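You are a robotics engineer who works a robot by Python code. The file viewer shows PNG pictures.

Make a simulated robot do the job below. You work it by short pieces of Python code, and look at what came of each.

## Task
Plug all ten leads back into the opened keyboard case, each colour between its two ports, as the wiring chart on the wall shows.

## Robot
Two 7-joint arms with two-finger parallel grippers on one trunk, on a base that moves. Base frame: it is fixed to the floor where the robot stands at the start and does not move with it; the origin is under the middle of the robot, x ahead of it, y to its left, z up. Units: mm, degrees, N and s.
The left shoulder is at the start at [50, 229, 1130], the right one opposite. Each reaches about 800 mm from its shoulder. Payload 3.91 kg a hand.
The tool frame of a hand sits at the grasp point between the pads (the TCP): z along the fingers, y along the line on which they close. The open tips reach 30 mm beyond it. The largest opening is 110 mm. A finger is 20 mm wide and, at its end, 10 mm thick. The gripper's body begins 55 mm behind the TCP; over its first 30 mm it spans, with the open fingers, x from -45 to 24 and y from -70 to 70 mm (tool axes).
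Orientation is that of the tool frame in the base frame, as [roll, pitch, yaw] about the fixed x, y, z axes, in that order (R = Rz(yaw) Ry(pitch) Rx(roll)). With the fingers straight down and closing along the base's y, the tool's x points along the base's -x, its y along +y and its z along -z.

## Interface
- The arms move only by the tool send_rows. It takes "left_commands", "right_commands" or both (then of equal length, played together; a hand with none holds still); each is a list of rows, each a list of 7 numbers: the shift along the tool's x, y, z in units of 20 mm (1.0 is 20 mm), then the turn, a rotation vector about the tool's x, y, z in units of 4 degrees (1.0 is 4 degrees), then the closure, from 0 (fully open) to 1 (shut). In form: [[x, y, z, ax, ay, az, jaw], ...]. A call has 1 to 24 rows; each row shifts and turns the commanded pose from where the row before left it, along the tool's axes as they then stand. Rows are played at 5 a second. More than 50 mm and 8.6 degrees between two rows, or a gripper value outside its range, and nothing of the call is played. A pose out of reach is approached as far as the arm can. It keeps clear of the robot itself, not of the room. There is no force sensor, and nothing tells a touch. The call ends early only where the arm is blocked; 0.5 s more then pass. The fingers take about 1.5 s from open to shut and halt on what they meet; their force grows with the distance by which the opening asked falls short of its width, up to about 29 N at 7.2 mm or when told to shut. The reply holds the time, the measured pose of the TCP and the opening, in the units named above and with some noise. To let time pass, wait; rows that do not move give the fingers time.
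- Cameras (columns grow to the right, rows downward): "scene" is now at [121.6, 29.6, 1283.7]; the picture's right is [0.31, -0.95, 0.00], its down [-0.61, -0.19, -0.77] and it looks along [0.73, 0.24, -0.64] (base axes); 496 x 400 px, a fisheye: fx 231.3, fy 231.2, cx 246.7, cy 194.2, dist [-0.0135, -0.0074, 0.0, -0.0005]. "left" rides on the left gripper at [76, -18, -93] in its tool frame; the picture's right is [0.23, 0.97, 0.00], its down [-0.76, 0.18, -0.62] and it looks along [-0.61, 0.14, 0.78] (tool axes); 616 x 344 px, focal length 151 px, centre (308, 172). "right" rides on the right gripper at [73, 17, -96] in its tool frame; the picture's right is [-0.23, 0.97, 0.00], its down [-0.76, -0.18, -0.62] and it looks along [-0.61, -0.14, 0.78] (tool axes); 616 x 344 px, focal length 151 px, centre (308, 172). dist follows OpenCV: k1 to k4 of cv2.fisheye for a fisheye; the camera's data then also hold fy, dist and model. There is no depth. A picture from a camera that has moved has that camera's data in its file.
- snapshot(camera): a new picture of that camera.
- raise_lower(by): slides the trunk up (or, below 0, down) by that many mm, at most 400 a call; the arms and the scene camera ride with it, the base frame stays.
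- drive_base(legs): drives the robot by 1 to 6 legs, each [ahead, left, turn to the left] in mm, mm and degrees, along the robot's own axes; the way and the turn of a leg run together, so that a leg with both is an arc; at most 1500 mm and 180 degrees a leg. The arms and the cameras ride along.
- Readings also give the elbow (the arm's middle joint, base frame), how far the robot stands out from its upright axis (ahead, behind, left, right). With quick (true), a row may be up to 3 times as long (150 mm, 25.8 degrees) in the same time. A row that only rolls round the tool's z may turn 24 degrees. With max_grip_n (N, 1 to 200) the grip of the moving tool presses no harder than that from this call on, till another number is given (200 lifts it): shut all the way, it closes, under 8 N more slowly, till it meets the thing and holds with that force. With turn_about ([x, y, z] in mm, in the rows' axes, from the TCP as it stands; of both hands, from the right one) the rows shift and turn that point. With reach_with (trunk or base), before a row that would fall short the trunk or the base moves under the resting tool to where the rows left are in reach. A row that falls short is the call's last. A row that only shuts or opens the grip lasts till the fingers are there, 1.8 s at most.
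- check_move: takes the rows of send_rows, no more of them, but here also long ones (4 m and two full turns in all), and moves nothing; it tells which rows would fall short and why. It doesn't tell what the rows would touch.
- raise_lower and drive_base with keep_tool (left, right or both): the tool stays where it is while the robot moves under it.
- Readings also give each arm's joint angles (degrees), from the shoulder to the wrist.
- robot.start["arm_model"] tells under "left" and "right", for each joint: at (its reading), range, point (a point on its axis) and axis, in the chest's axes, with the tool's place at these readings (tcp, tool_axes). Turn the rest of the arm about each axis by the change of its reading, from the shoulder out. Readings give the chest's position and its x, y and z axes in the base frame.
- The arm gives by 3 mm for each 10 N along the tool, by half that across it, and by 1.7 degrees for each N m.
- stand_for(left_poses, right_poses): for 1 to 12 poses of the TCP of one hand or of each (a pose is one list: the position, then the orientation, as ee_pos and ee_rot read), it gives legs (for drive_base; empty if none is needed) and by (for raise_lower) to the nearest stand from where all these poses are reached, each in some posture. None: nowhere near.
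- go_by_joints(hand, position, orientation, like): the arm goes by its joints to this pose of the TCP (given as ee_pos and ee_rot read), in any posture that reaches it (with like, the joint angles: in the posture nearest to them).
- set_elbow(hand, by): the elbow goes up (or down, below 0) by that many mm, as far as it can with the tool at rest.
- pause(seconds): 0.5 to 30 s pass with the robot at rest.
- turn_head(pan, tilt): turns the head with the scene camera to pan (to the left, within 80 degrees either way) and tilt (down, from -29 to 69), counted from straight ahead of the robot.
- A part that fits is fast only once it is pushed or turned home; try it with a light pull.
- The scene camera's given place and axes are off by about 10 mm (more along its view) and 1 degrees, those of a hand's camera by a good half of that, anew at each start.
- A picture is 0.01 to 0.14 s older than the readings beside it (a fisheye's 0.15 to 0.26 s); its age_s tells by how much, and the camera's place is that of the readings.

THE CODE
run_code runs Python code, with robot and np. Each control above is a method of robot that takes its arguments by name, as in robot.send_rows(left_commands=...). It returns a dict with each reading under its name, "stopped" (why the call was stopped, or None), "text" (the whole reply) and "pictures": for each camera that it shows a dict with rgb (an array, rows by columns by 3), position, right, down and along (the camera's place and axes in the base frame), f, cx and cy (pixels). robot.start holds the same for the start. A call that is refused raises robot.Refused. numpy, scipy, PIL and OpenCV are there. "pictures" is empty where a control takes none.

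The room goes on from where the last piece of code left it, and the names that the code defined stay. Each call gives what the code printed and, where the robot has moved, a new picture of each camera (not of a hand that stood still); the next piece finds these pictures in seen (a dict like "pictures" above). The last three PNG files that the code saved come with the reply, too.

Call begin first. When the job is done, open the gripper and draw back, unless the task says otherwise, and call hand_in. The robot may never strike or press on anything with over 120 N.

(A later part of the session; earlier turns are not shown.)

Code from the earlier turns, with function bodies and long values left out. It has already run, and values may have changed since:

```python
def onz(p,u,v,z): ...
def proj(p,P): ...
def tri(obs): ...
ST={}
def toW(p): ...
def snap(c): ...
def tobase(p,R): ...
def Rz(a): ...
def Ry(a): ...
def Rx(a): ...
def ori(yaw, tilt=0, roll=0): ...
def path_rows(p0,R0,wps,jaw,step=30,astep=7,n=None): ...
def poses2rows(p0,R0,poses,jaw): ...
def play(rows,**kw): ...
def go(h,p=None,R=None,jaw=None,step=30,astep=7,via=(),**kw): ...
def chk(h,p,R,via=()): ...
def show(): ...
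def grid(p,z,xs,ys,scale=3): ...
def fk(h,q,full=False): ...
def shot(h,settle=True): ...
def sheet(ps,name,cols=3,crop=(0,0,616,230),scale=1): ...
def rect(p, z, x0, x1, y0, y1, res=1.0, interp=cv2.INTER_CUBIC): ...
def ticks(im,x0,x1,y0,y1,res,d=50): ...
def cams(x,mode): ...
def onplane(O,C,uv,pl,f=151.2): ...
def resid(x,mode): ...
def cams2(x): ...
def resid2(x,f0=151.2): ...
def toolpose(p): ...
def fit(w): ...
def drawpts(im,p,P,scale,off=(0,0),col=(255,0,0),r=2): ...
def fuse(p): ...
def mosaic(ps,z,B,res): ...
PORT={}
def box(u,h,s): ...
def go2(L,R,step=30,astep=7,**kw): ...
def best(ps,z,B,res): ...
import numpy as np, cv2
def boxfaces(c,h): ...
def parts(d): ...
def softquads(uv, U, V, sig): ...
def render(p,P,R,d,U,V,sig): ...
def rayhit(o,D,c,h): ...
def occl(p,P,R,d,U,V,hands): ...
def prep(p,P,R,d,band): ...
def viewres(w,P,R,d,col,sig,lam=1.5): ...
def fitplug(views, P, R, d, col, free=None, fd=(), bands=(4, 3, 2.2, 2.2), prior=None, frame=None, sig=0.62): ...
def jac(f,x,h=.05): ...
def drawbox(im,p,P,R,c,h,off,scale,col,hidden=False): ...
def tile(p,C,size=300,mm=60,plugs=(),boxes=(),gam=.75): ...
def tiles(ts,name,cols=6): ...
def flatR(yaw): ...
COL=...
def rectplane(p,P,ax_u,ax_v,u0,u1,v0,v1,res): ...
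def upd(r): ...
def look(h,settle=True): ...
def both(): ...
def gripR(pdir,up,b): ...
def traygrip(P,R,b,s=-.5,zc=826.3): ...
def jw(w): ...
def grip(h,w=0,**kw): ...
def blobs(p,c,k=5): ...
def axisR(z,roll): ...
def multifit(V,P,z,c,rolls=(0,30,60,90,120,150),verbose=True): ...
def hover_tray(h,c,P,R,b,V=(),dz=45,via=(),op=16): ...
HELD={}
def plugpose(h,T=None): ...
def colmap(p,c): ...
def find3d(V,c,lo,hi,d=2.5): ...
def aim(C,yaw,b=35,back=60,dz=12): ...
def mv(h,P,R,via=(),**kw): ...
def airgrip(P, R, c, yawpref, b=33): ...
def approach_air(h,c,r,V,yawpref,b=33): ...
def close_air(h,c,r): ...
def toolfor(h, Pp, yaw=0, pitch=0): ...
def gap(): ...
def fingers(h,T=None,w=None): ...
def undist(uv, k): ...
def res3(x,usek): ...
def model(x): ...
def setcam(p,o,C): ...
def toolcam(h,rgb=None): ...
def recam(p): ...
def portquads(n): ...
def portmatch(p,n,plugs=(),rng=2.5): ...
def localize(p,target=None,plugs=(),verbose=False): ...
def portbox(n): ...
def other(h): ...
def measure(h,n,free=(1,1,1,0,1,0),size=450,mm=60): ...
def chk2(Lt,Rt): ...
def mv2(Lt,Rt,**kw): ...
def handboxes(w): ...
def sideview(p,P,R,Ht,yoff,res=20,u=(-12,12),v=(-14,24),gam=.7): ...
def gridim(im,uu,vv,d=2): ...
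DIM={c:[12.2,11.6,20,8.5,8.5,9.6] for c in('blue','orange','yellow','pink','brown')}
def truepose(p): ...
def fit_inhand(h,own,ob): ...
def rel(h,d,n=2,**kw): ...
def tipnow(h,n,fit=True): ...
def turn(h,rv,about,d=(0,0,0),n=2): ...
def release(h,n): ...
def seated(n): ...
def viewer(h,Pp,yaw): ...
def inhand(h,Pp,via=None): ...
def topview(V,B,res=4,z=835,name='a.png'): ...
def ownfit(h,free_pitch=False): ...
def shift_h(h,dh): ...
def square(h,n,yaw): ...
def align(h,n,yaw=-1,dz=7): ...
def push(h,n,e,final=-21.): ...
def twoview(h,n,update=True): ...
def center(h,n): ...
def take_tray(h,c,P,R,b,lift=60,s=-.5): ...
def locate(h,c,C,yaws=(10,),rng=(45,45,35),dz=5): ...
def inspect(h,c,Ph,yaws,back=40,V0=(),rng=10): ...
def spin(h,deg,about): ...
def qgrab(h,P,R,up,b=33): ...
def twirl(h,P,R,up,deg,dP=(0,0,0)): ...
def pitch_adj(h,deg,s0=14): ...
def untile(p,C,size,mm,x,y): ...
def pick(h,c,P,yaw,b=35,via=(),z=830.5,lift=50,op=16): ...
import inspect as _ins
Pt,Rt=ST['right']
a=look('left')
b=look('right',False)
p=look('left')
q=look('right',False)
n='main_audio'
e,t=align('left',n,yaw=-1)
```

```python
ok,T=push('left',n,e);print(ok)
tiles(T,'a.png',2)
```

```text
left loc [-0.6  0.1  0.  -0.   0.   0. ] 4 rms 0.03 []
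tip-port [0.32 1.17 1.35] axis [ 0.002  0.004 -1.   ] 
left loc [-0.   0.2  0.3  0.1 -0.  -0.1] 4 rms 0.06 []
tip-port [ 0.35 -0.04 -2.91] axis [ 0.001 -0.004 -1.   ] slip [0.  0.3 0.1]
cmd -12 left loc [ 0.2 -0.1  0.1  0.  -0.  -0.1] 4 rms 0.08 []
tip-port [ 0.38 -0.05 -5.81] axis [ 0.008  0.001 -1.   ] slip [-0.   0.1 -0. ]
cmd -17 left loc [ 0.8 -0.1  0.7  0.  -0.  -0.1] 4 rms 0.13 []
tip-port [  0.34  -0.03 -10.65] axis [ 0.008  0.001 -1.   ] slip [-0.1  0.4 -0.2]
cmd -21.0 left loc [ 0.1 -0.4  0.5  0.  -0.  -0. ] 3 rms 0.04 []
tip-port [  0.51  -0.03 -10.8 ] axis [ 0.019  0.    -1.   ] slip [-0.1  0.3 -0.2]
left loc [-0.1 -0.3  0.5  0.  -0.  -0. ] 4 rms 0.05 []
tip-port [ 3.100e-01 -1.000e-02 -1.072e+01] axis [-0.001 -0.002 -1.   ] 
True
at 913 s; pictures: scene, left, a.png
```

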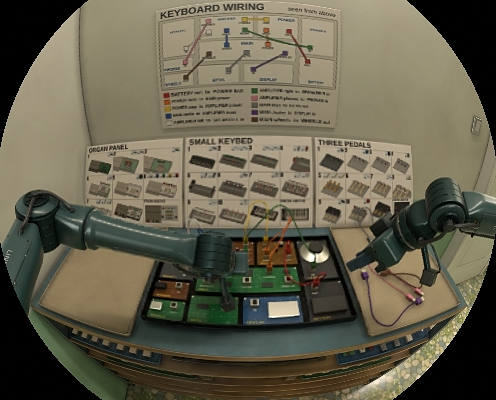

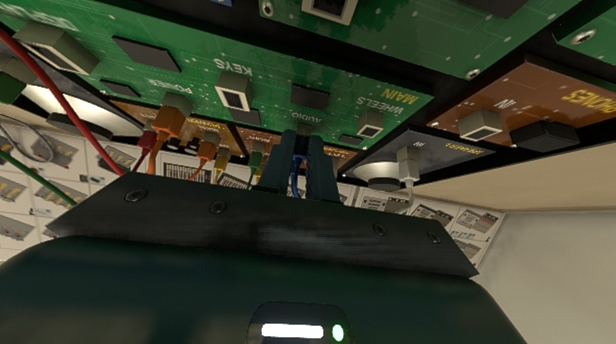

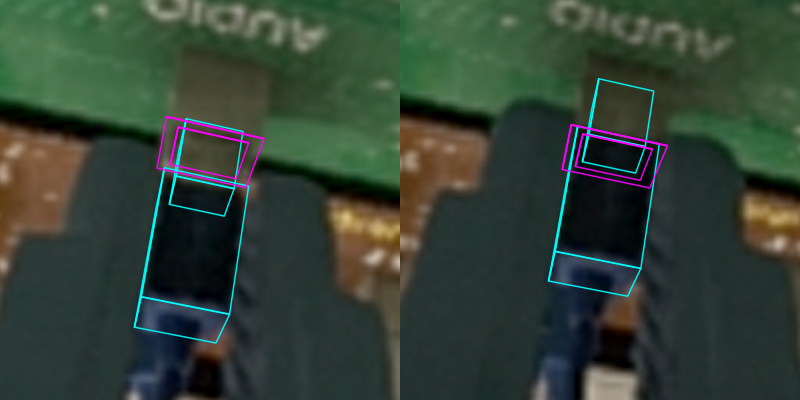

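```python
release('left',n)
Pt,Rt=ST['left'];go('left',Pt-Rt[:,2]*70,Rt,step=15)
a=look('left')
mv('left',np.array([660,120,990.]),ori(-35,35))
b=look('left')
mv('left',np.array([730,190,990.]),ori(-70,35))
c_=look('left')
C=np.array([800,30,900.])
tiles([tile(p,C,600,260,boxes=portbox('amp_phones')) for p in (a,b,c_)],'a.png',3)
```

```text
left width 25.6
left err [-1.  -1.9  1.7] 0.3
NO left hand would fall short: row 1 (row 1: joint 7 at its end (1 is at the shoulder); short by 74.0 mm and 26.0 degrees; another posture of the arm reaches the last pose; with reach_with the robot looks for a place from which the rows are in reach)
at 920 s; pictures: scene, left, a.png
```

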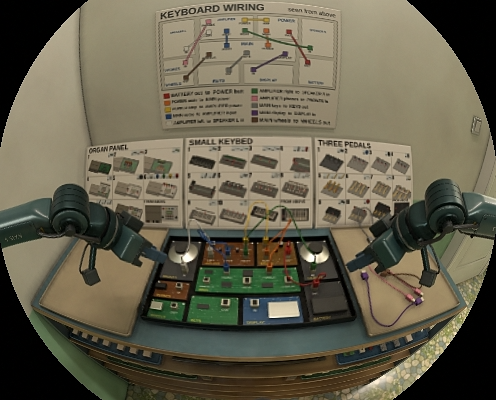

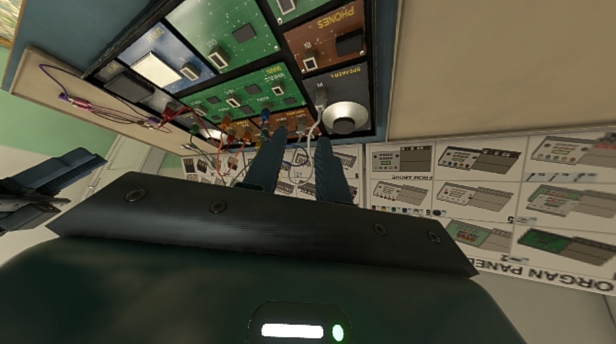

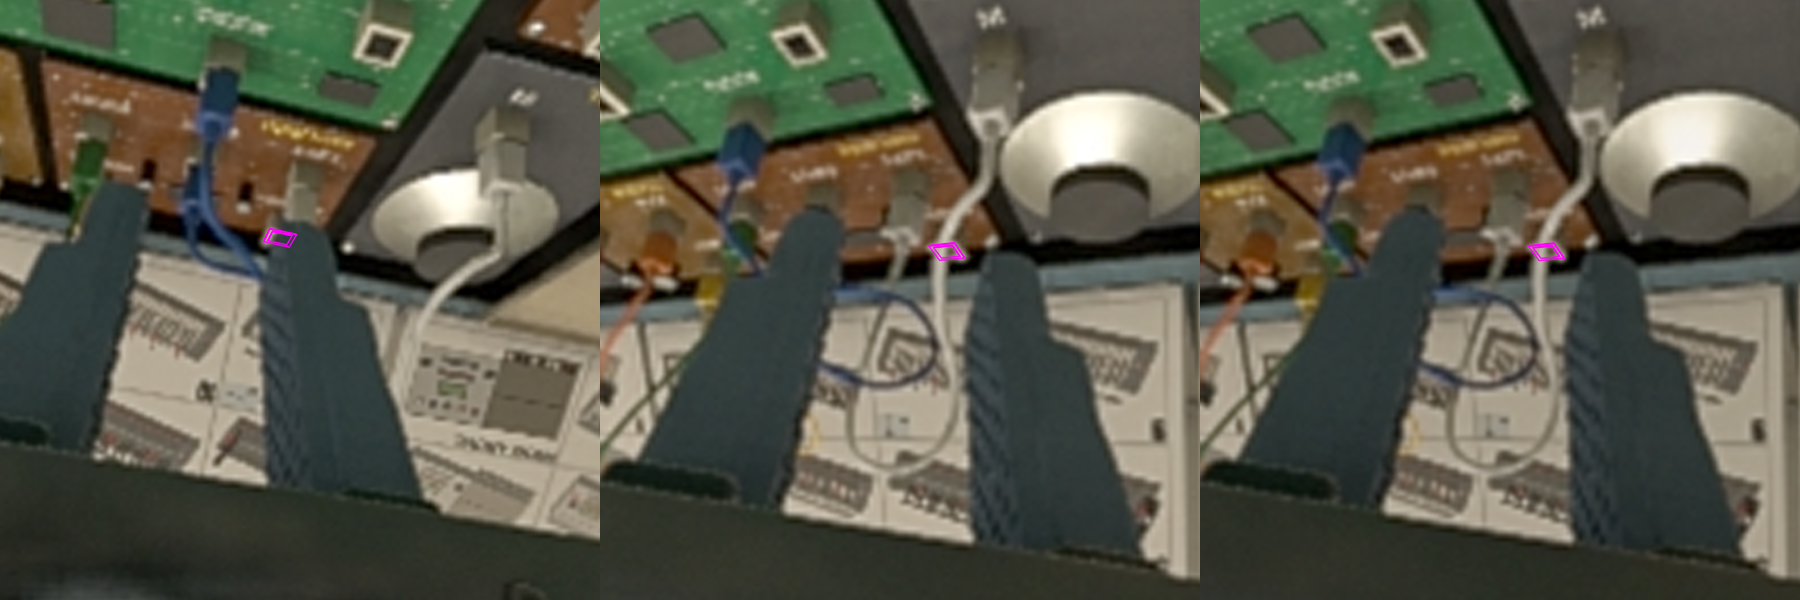

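```python
V=[]
go('left',jaw=jw(105))
for P,R in [(np.array([690,150,960.]),ori(-45,40)),(np.array([690,60,965.]),ori(-10,50)),(np.array([690,-20,965.]),ori(15,50))]:
    if mv('left',P,R): V.append(look('left'))
V_ap=V
tiles([tile(p,np.array([810,30,915.]),600,240,boxes=portbox('amp_phones')) for p in V],'a.png',3)
```

```text
NO left hand would fall short: row 1 (row 1: joint 7 at its end (1 is at the shoulder); short by 9.0 mm and 2.0 degrees; another posture of the arm reaches the last pose; with reach_with the robot looks for a place from which the rows are in reach)
left err [-1.  -0.2 -2.8] 0.5
at 925 s; pictures: scene, left, a.png
```

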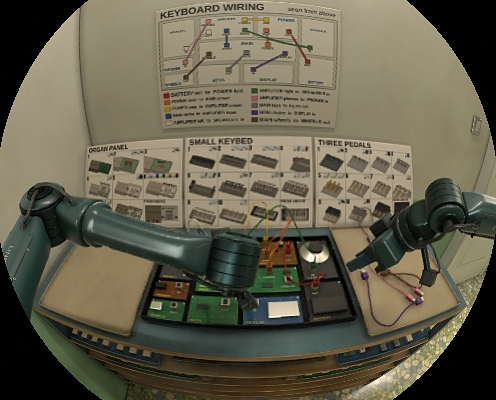

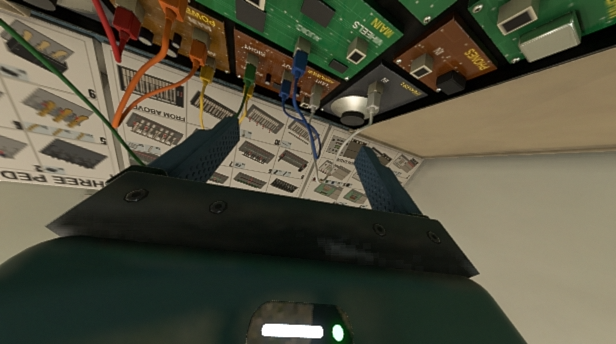

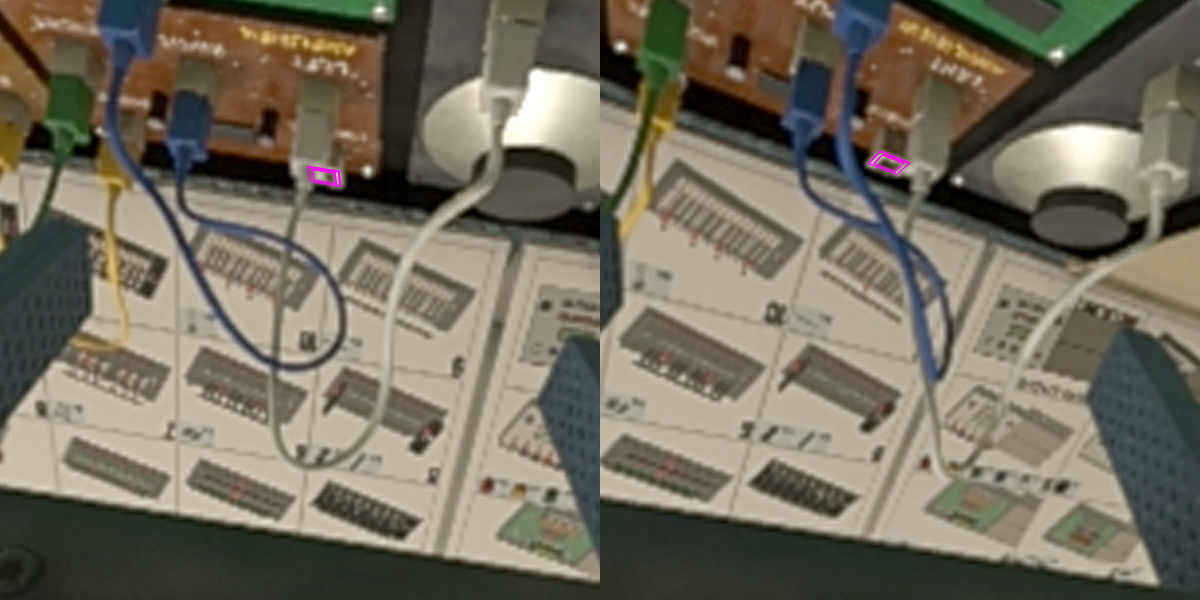

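```python
C=np.array([810,30,915.])
def t2(a,b): return tri([untile(V[0],C,600,240,*a),untile(V[1],C,600,240,*b)])
for nm,a,b in [('white apex',(310,465),(355,470)),('white back mid',(278,300),(305,300)),('white front mid',(395,290),(440,320)),('blue left',(343,320),(350,330)),('blue top',(295,368),(335,378)),('blue cross',(285,242),(300,237))]:
    print(nm,t2(a,b))
```

```text
white apex (array([776.95640628,  48.65019696, 977.4319309 ]), [array([ 0. , -0.2]), array([-0. ,  0.1])])
white back mid (array([793.2357231 ,  24.70298183, 919.74189426]), [array([ 0. , -0.3]), array([-0.1,  0.3])])
white front mid (array([768.01162917,  67.0770874 , 918.34952167]), [array([-0.1,  0.9]), array([ 0.2, -0.7])])
blue left (array([801.49352349,  48.89383275, 922.5865862 ]), [array([-0.1,  0.5]), array([ 0.1, -0.5])])
blue top (array([782.29612291,  37.14245831, 945.90889777]), [array([-0. ,  0.3]), array([ 0.1, -0.3])])
blue cross (array([802.12545592,  21.48831959, 894.67404806]), [array([ 0. , -0.4]), array([-0.1,  0.4])])
at 925 s; pictures: none, as the robot has not moved
```

```python
mv('left',np.array([640,200,1000.]),ori(-10,30),via=[(np.array([660,0,1000.]),ori(5,40))],jaw=jw(60))
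V=[]
go('right',jaw=jw(105))
for P,R in [(np.array([640,-480,930.]),ori(0,15)),(np.array([760,-480,930.]),ori(0,20))]:
    if mv('right',P,R): V.append(look('right'))
Vt=V
topview(V[::-1],(520,930,-700,-330),res=2.5,z=829)
show()
```

```text
right err [-1.9 -0.3 -1.2] 0.3
right err [-1.5 -1.1  3.2] 0.4
left [ 640.2  201.1 1001.9] z [ 0.49 -0.09 -0.87] x [-0.85  0.15 -0.5 ] w 59.8 q [  97.5   77.2  -91.1  130.7 -105.8   71.9 -133.6] elb [ 351.  445. 1145.]
right [ 758.6 -481.6  933.6] z [ 0.35  0.   -0.94] x [-0.94  0.01 -0.35] w 105.0 q [ 107.5   63.8 -117.8   89.6  -91.1   59.7 -153.3] elb [ 415. -578. 1171.]
chest [ 215.3  -78.6 1134.5] t 932.8
at 933 s; pictures: scene, right, left, a.png
```

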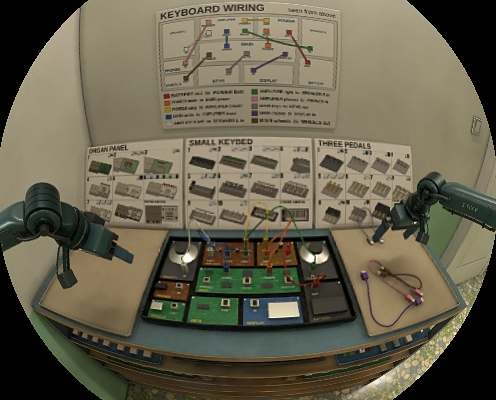

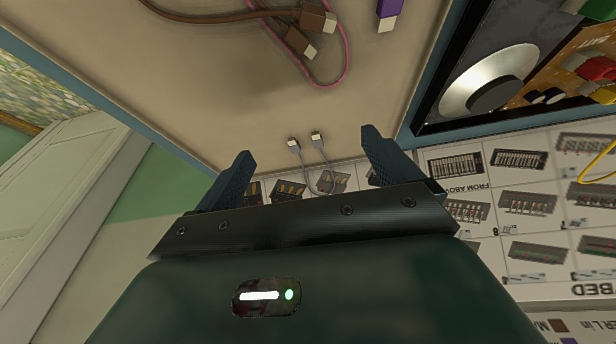

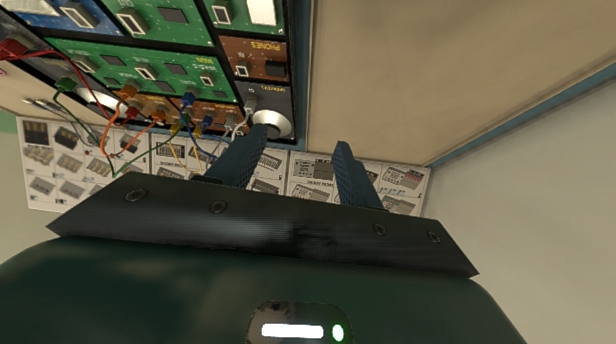

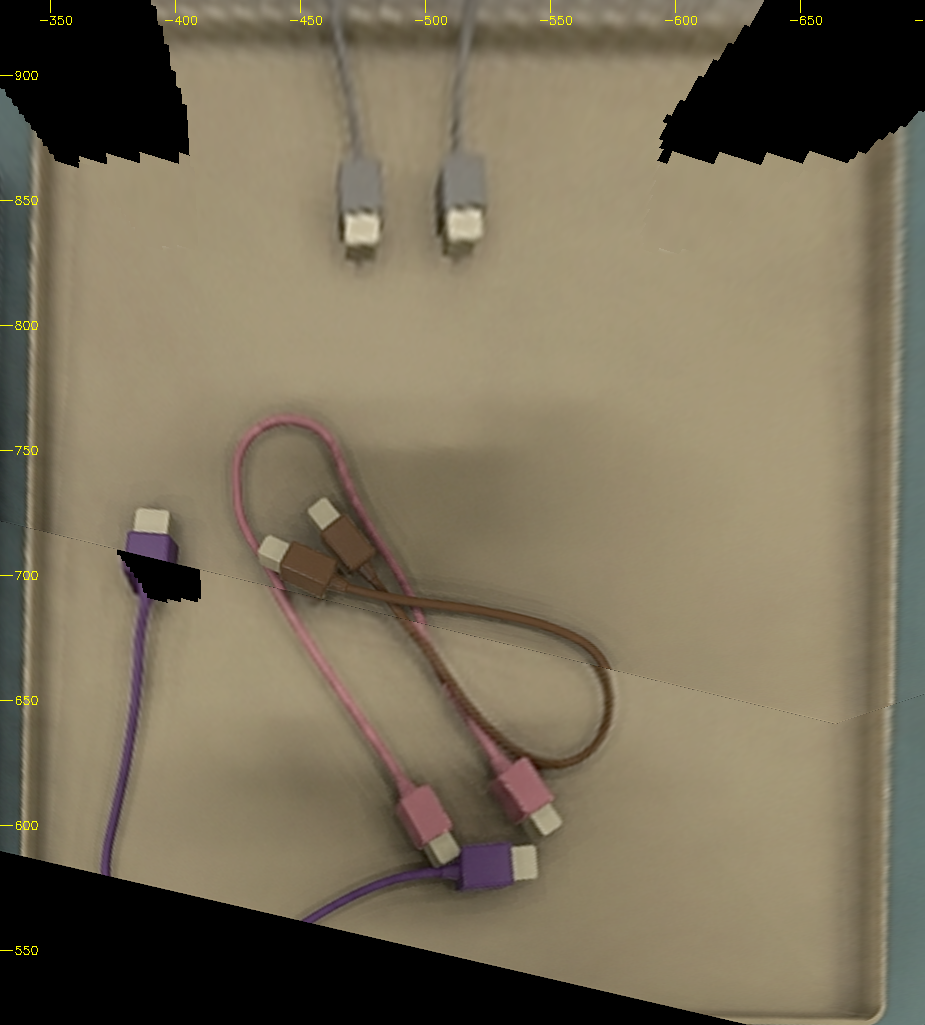

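```python
Pp=np.array([687,-520,828.]);Rv=ori(79,0)
print(mv('right',Pp+[0,0,75],Rv,via=[(np.array([700,-500,940.]),ori(40,10))],jaw=jw(24)))
p=look('right');show()
V=[p]+Vt
tiles([tile(v,Pp,400,120,boxes=[]) for v in V],'b.png',3)
topview([p],(620,780,-620,-420),res=4,z=828)
```

```text
NO right hand would fall short: row 1, 2 (row 1: joint 7 at its end (1 is at the shoulder); short by 38.0 mm and 26.0 degrees; another posture of the arm reaches the last pose; with reach_with the robot looks for a place from which the rows are in reach)
False
left [ 640.2  201.1 1001.9] z [ 0.49 -0.09 -0.87] x [-0.85  0.15 -0.5 ] w 59.8 q [  97.5   77.2  -91.1  130.7 -105.8   71.9 -133.6] elb [ 351.  445. 1145.]
right [ 758.6 -481.6  933.6] z [ 0.35  0.   -0.94] x [-0.94  0.01 -0.35] w 105.0 q [ 107.5   63.8 -117.8   89.6  -91.1   59.7 -153.3] elb [ 415. -578. 1171.]
chest [ 215.3  -78.6 1134.5] t 933.3
at 933 s; pictures: scene, b.png, a.png
```

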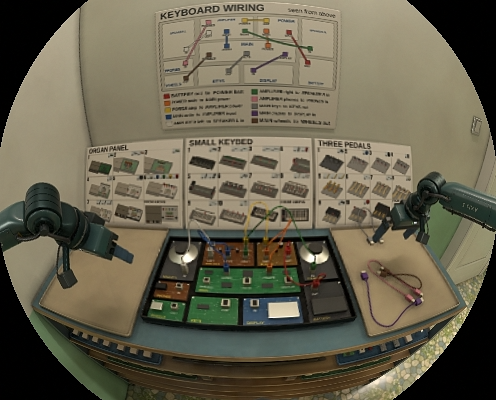

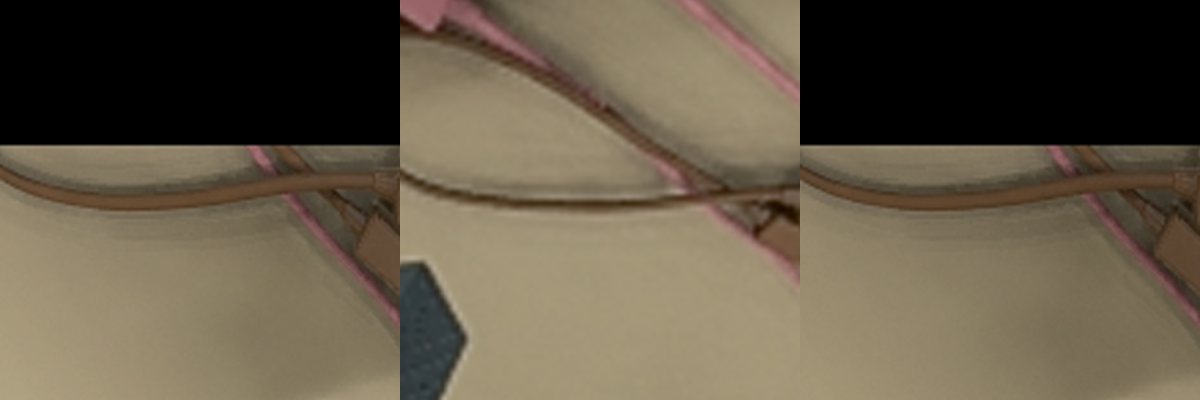

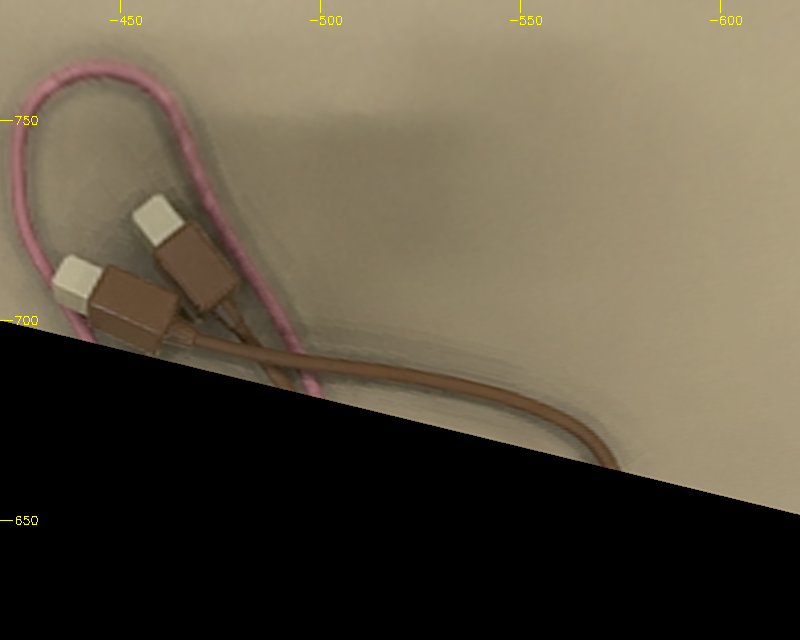

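```python
Rv=ori(-101,0)
print(mv('right',Pp+[0,0,75],Rv,via=[(np.array([700,-500,950.]),ori(-50,10))],jaw=jw(24)))
p=look('right');show()
V=[p]+Vt
tiles([tile(v,Pp,400,120,boxes=[]) for v in V],'b.png',3)
topview([p],(620,780,-620,-420),res=4,z=828)
```

```text
True
left [ 640.2  201.1 1001.8] z [ 0.49 -0.09 -0.87] x [-0.85  0.15 -0.5 ] w 59.8 q [  95.3   77.2  -88.8  130.7 -106.    72.3 -133.7] elb [ 354.  448. 1142.]
right [ 687.6 -519.2  902.3] z [-0.   -0.01 -1.  ] x [ 0.19  0.98 -0.01] w 24.0 q [ 107.9   65.9 -122.2   86.   -81.7   75.   -62. ] elb [ 405. -581. 1164.]
chest [ 215.4  -78.6 1134.6] t 937.3
at 937 s; pictures: scene, right, b.png, a.png
```

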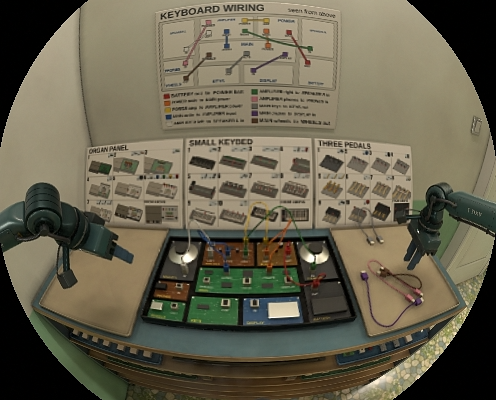

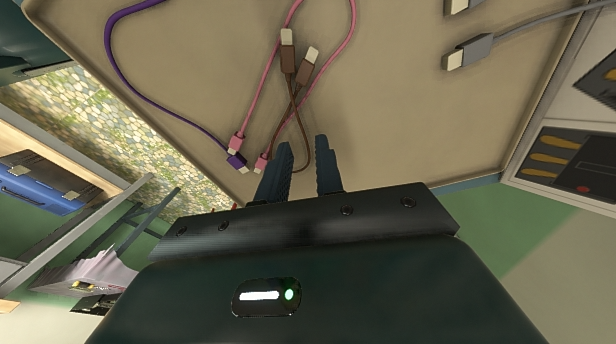

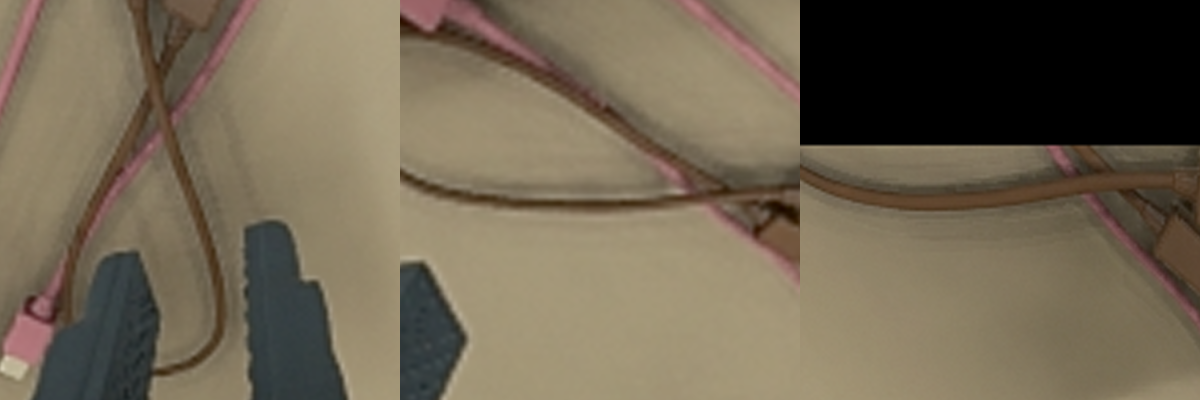

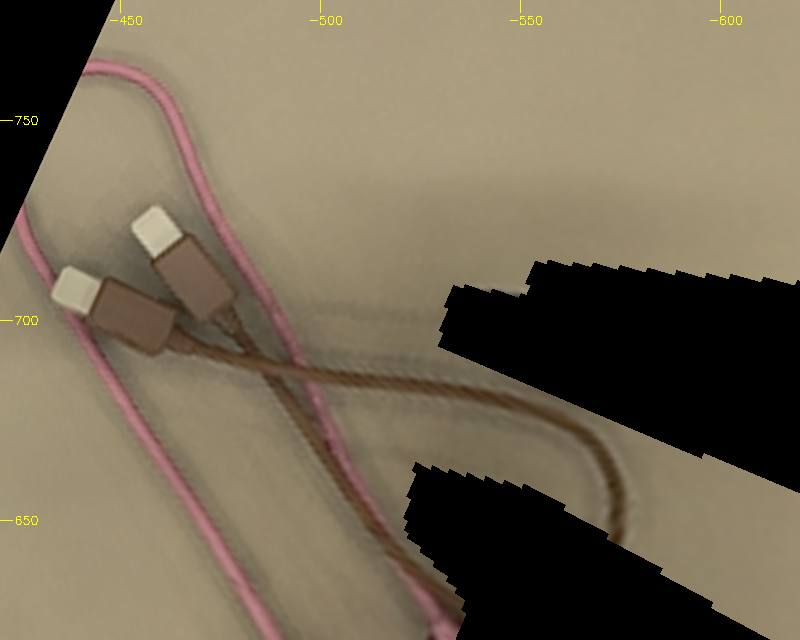

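```python
Rv=ori(-98,0)
go('right',np.array([683,-527,870.]),Rv,jaw=jw(16),step=12);go('right',np.array([683,-527,856.]),Rv,step=5)
a=look('right');print(ST['right'][0])
grip('right',0,max_grip_n=15)
b=look('right')
go('right',np.array([683,-530,900.]),Rv,step=10);c_=look('right')
tiles([tile(v,v['P']+v['Rt']@[10,0,30],450,160) for v in (a,b,c_)],'a.png',3)
```

```text
[ 683.57378409 -526.19982579  855.48783717]
right width 3.0
at 943 s; pictures: scene, right, a.png
```

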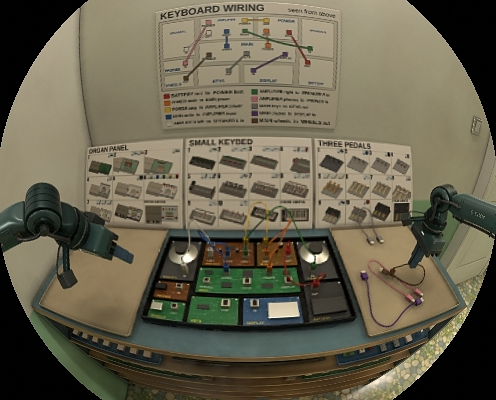

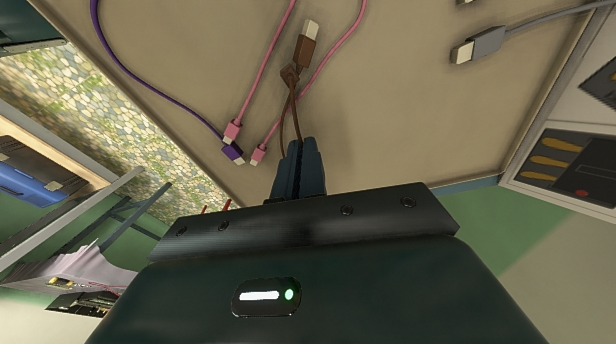

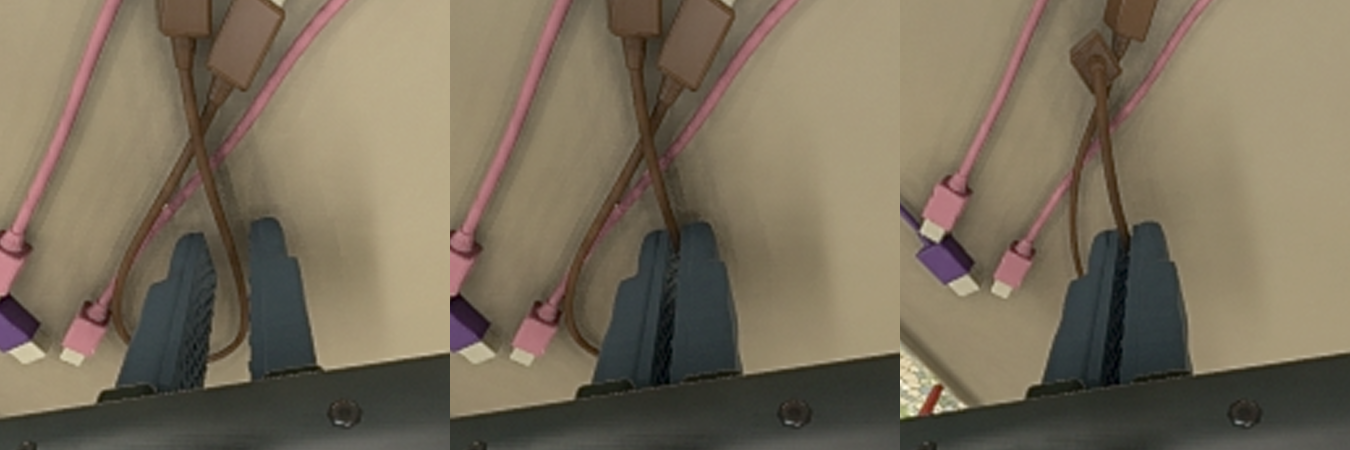

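```python
mv('right',np.array([690,-545,1010.]),Rv,step=15);a=look('right');s1=snap('scene')
mv('right',np.array([680,-560,1110.]),Rv,step=15);b=look('right');s2=snap('scene')
C=np.array([680,-540,930.])
tiles([tile(a,np.array([680,-520,850.]),450,300),tile(s1,C,450,400),tile(b,np.array([680,-540,850.]),450,400),tile(s2,C,450,400)],'a.png',2)
```

```text
at 949 s; pictures: scene, right, a.png
```

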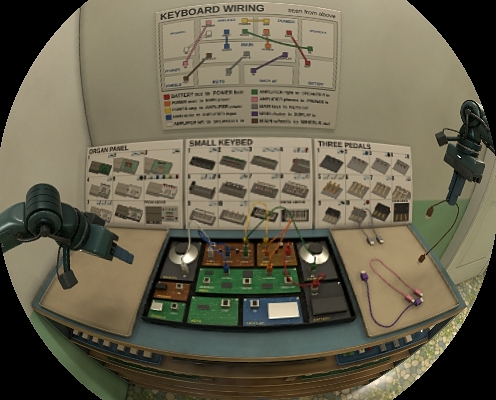

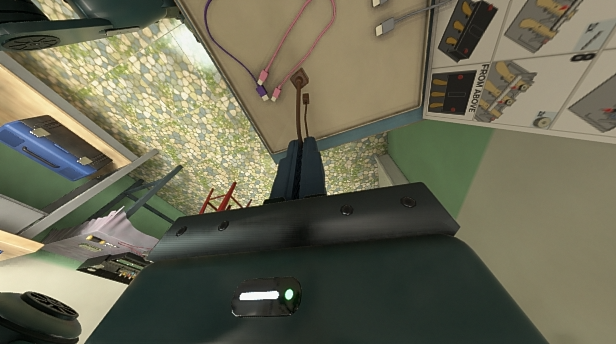

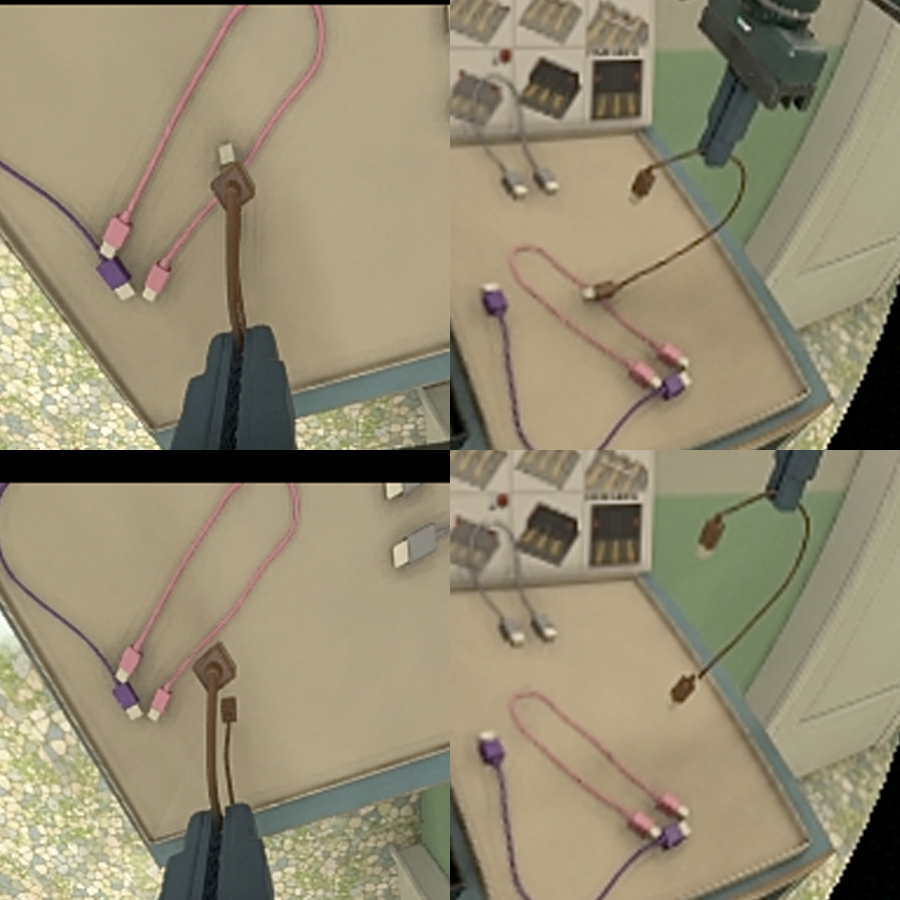

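```python
R2=ori(-178,0)
print(chk('right',np.array([715,-640,860.]),R2,via=[(np.array([730,-580,1090.]),R2)])['text'][:400])
if mv('right',np.array([730,-580,1090.]),R2,step=12,astep=4):
    robot.pause(seconds=1);a=look('right');s1=snap('scene')
    tiles([tile(a,np.array([740,-580,850.]),450,400),tile(s1,np.array([730,-580,930.]),450,400)],'a.png',2)
```

```text
every row is in reach
at 959 s; pictures: scene, right, a.png
```

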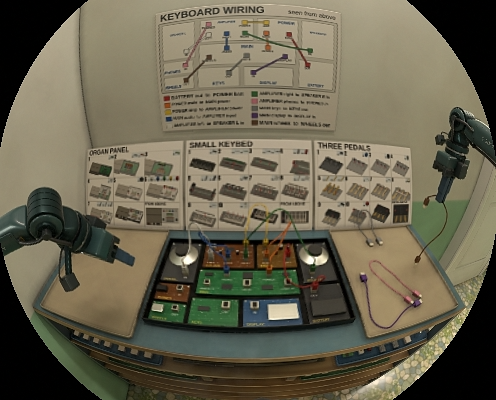

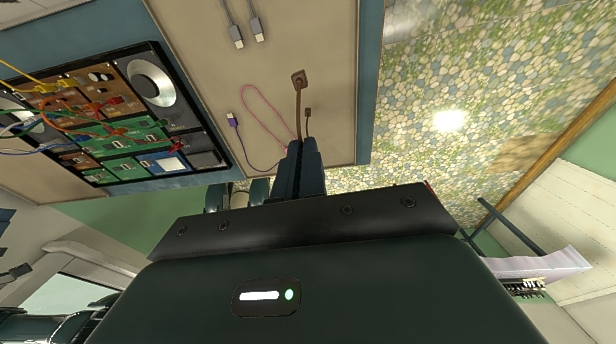

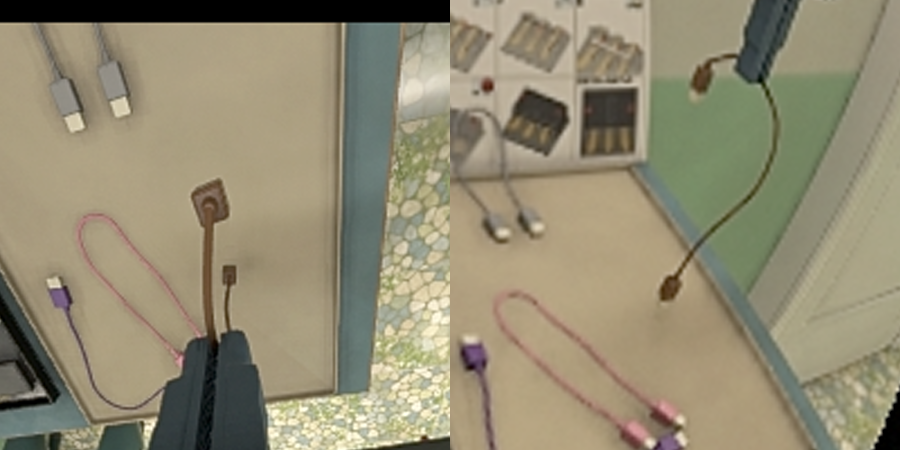

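```python
T=[]
mv('right',np.array([765,-565,1085.]),R2,step=8)
for P in [(750,-570,1030),(725,-595,960),(720,-625,905)]:
    mv('right',np.array(P,float),R2,step=8);a=look('right');s1=snap('scene')
    T+=[tile(a,np.array([740,-580,840.]),400,300),tile(s1,np.array([730,-580,880.]),400,350)]
tiles(T[0::2]+T[1::2],'a.png',3)
```

```text
at 969 s; pictures: scene, right, a.png
```

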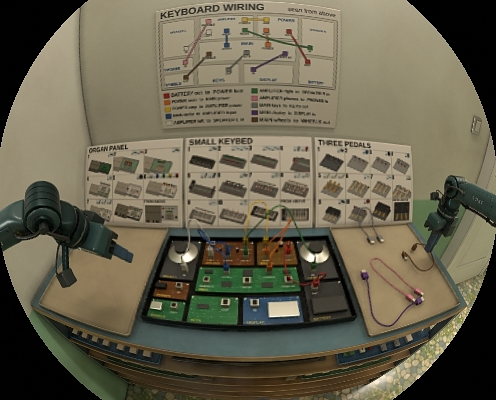

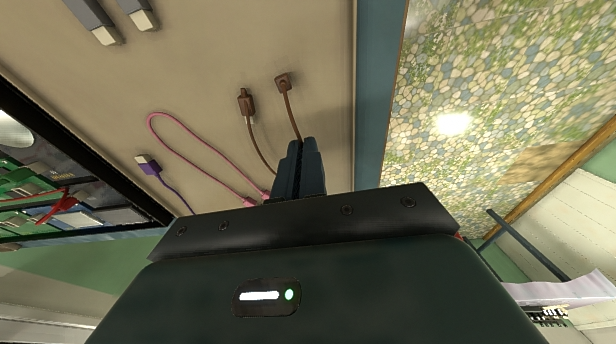

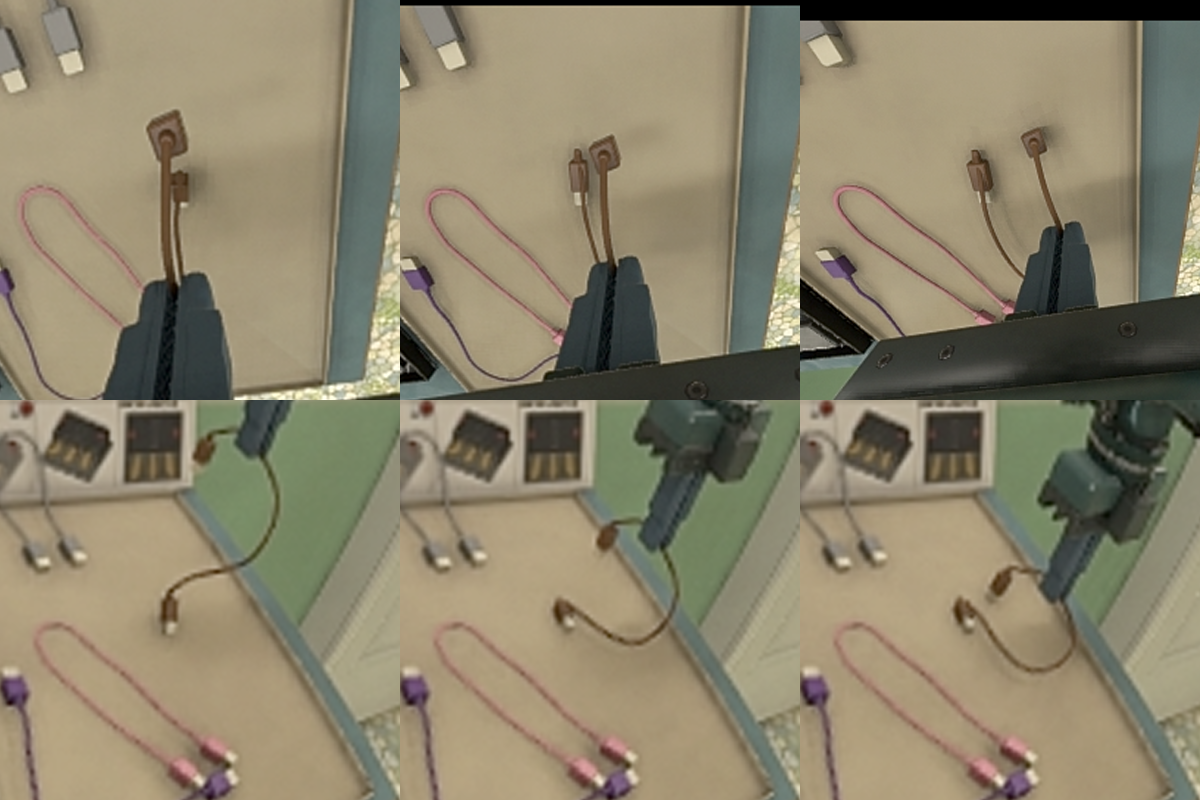

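```python
T=[]
print(chk('right',np.array([800,-570,1075.]),R2)['text'][:200])
mv('right',np.array([785,-565,1078.]),R2,step=10,via=[(np.array([750,-580,1030.]),R2)]);robot.pause(seconds=1)
for P in [(740,-565,1045),(700,-575,1000),(705,-610,930)]:
    mv('right',np.array(P,float),R2,step=8);a=look('right');s1=snap('scene')
    T+=[tile(a,np.array([740,-580,840.]),400,300),tile(s1,np.array([730,-580,880.]),400,350)]
tiles(T[0::2]+T[1::2],'a.png',3)
```

```text
every row is in reach
at 984 s; pictures: scene, right, a.png
```

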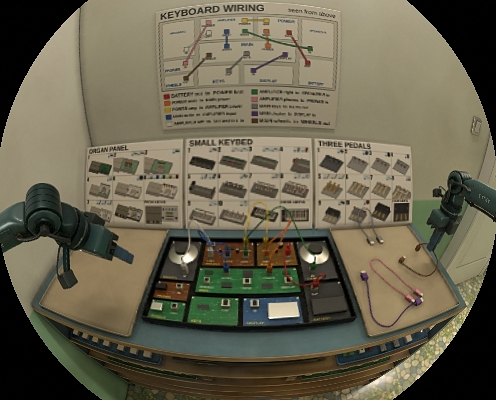

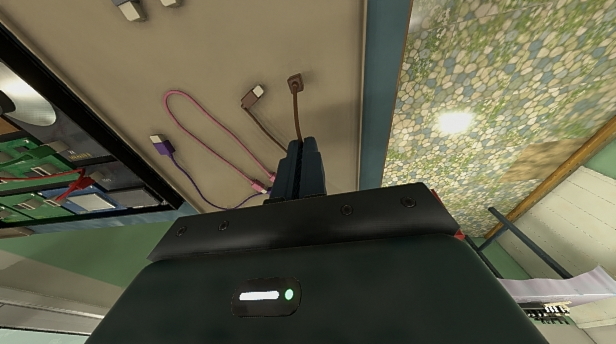

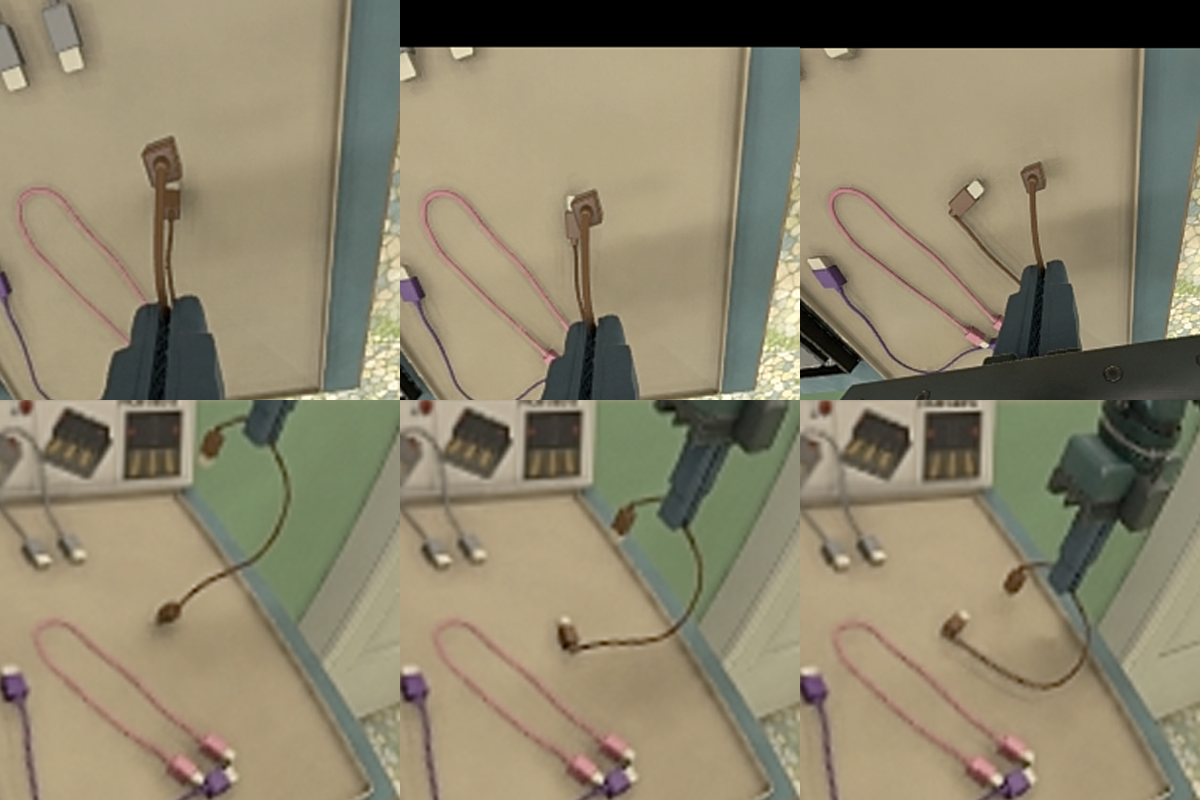

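```python
mv('right',np.array([725,-630,900.]),R2,step=8);mv('right',np.array([703,-635,858.]),R2,step=6)
grip('right',16,max_grip_n=200)
mv('right',np.array([700,-630,930.]),R2,step=15);a=look('right')
mv('right',np.array([640,-540,930.]),R2,step=20,jaw=jw(100));b=look('right')
topview([b,a],(520,880,-700,-380),res=2.5,z=829);show()
```

```text
right width 15.8
right err [-1.7 -1.5 -0.9] 0.4
left [ 640.5  200.7 1000.8] z [ 0.49 -0.09 -0.86] x [-0.85  0.15 -0.5 ] w 59.8 q [  95.5   77.3  -89.1  130.7 -106.1   72.2 -133.7] elb [ 352.  448. 1145.]
right [ 638.5 -541.5  929.3] z [ 0. -0. -1.] x [1.   0.04 0.  ] w 100.4 q [ 112.4   77.6 -119.1   95.6  -86.    82.2   14.3] elb [ 347. -608. 1156.]
chest [ 215.9  -79.3 1134.3] t 992.8
at 993 s; pictures: scene, right, a.png
```

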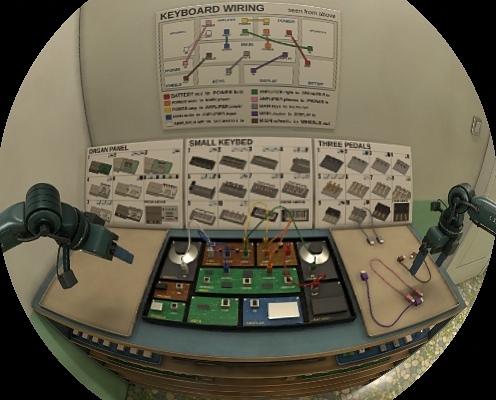

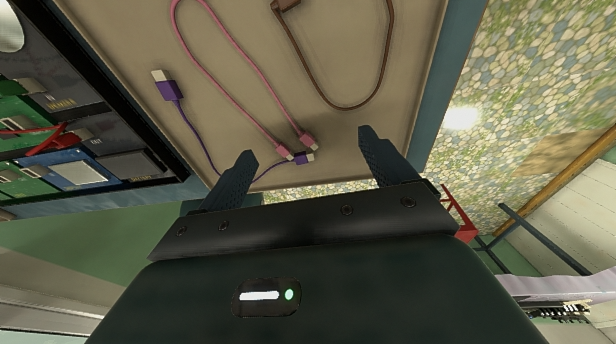

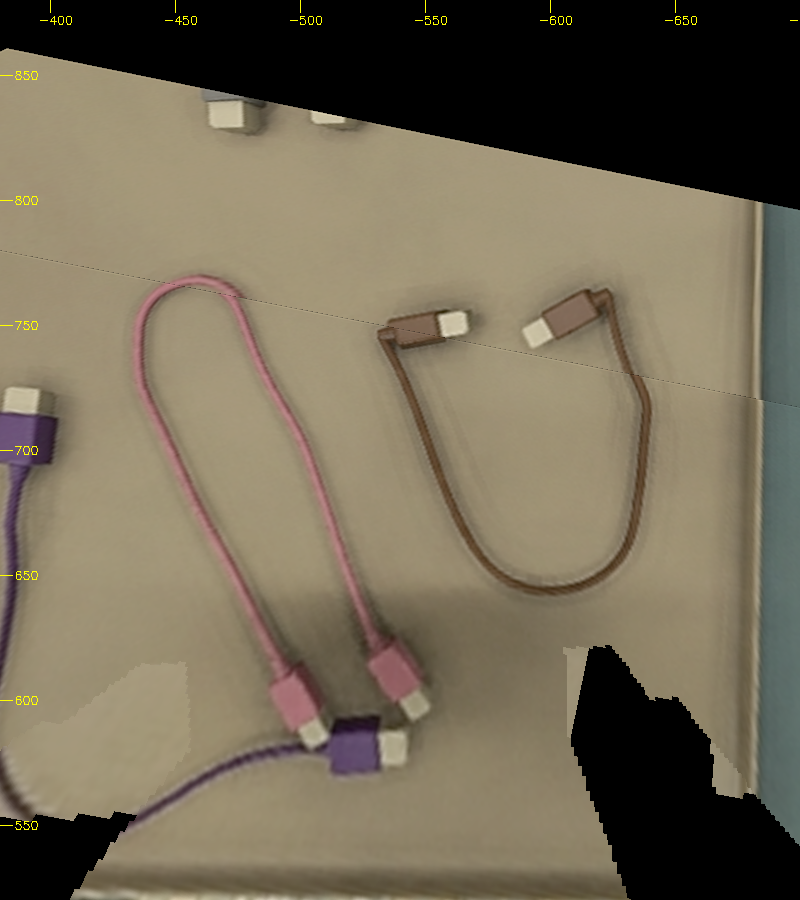

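```python
c='pink'
P0=np.array([610,-538,829.6]);R0=flatR(-148)
mv('right',np.array([612,-537,900.]),ori(-148,0),jaw=jw(28));p=look('right')
r=fitplug([b,p],P0,R0,DIM[c],COL[c],free=[1,1,0,0,0,1]);r=fitplug([p],r[0],r[1],DIM[c],COL[c],free=[1,1,0,0,0,1],bands=(2.2,))
print(r[0].round(1),np.degrees(np.arctan2(r[1][1,2],r[1][0,2])),r[3])
tiles([tile(v,r[0],400,90,plugs=[r[:3]]) for v in(b,p)],'a.png',2)
```

```text
right err [-1.5  1.8 -0.8] 0.3
[ 612.8 -538.1  829.6] -145.52584884903234 6.650223393731434
at 995 s; pictures: scene, right, a.png
```

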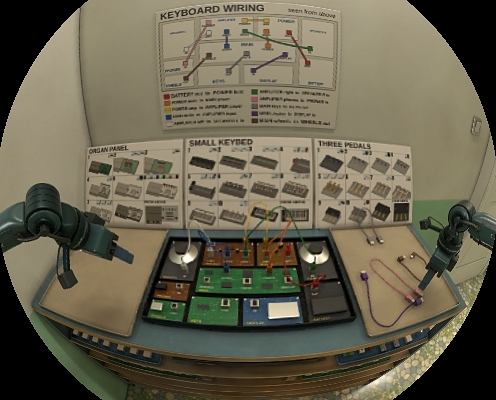

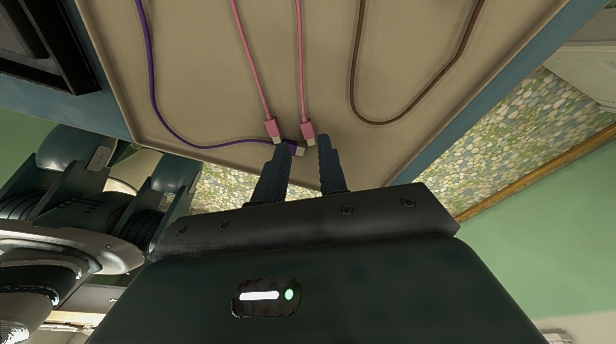

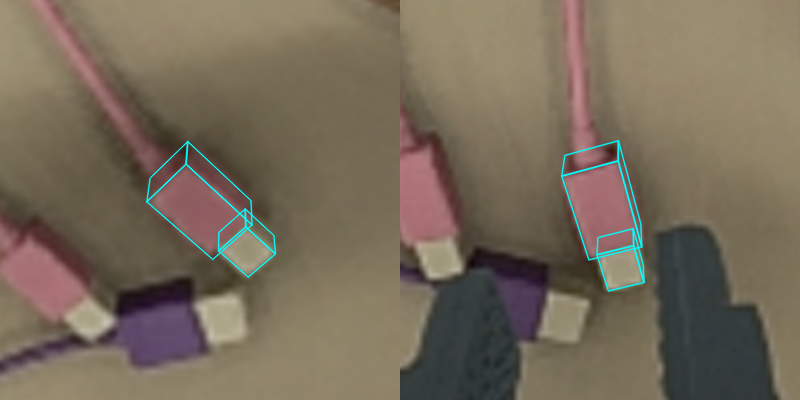

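```python
def vgrip(h,c,P,R,hy,back=4,op=10,zt=826.):
    d=R[:,2]*[1,1,0];d/=np.linalg.norm(d);Rv=ori(hy,0);G=P-d*back;G[2]=zt+30
    go(h,G+[0,0,16],Rv,jaw=jw(DIM[c][0]+op),step=12);go(h,G,Rv,step=4);print('at',(ST[h][0]-G).round(1));a=look(h,False)
    grip(h);Pt,Rt=ST[h];g=Rt.T@(P-Pt);g[1]=0;HELD[h]=dict(c=c,g=g,R=Rv.T@R)
    go(h,G+[0,0,50],Rv,step=12);b=look(h)
    return [tile(v,v['P']+v['Rt']@[0,0,27],400,100) for v in(a,b)]
T=vgrip('right',c,r[0],r[1],-146)
mv('right',np.array([660,-500,1050.]),ori(-170,5),step=15);a=look('right');s=snap('scene')
tiles(T+[tile(s,np.array([660,-500,920.]),400,400)],'a.png',3);show()
```

```text
at [ 0.4  1.4 -0.7]
right width 11.8
right err [-1.6  1.2  0.3] 0.3
left [ 640.5  200.9 1000.6] z [ 0.49 -0.09 -0.86] x [-0.85  0.15 -0.5 ] w 59.8 q [  95.8   77.2  -88.9  130.6 -105.7   72.5 -133.8] elb [ 354.  447. 1142.]
right [ 658.4 -498.7 1050.1] z [-0.08 -0.01 -1.  ] x [ 0.98  0.17 -0.08] w 11.8 q [ 119.6   66.9 -109.7   89.3  -77.8  102.5   11.3] elb [ 387. -587. 1194.]
chest [ 215.7  -78.5 1131.2] t 1003.3
at 1003 s; pictures: scene, right, a.png
```

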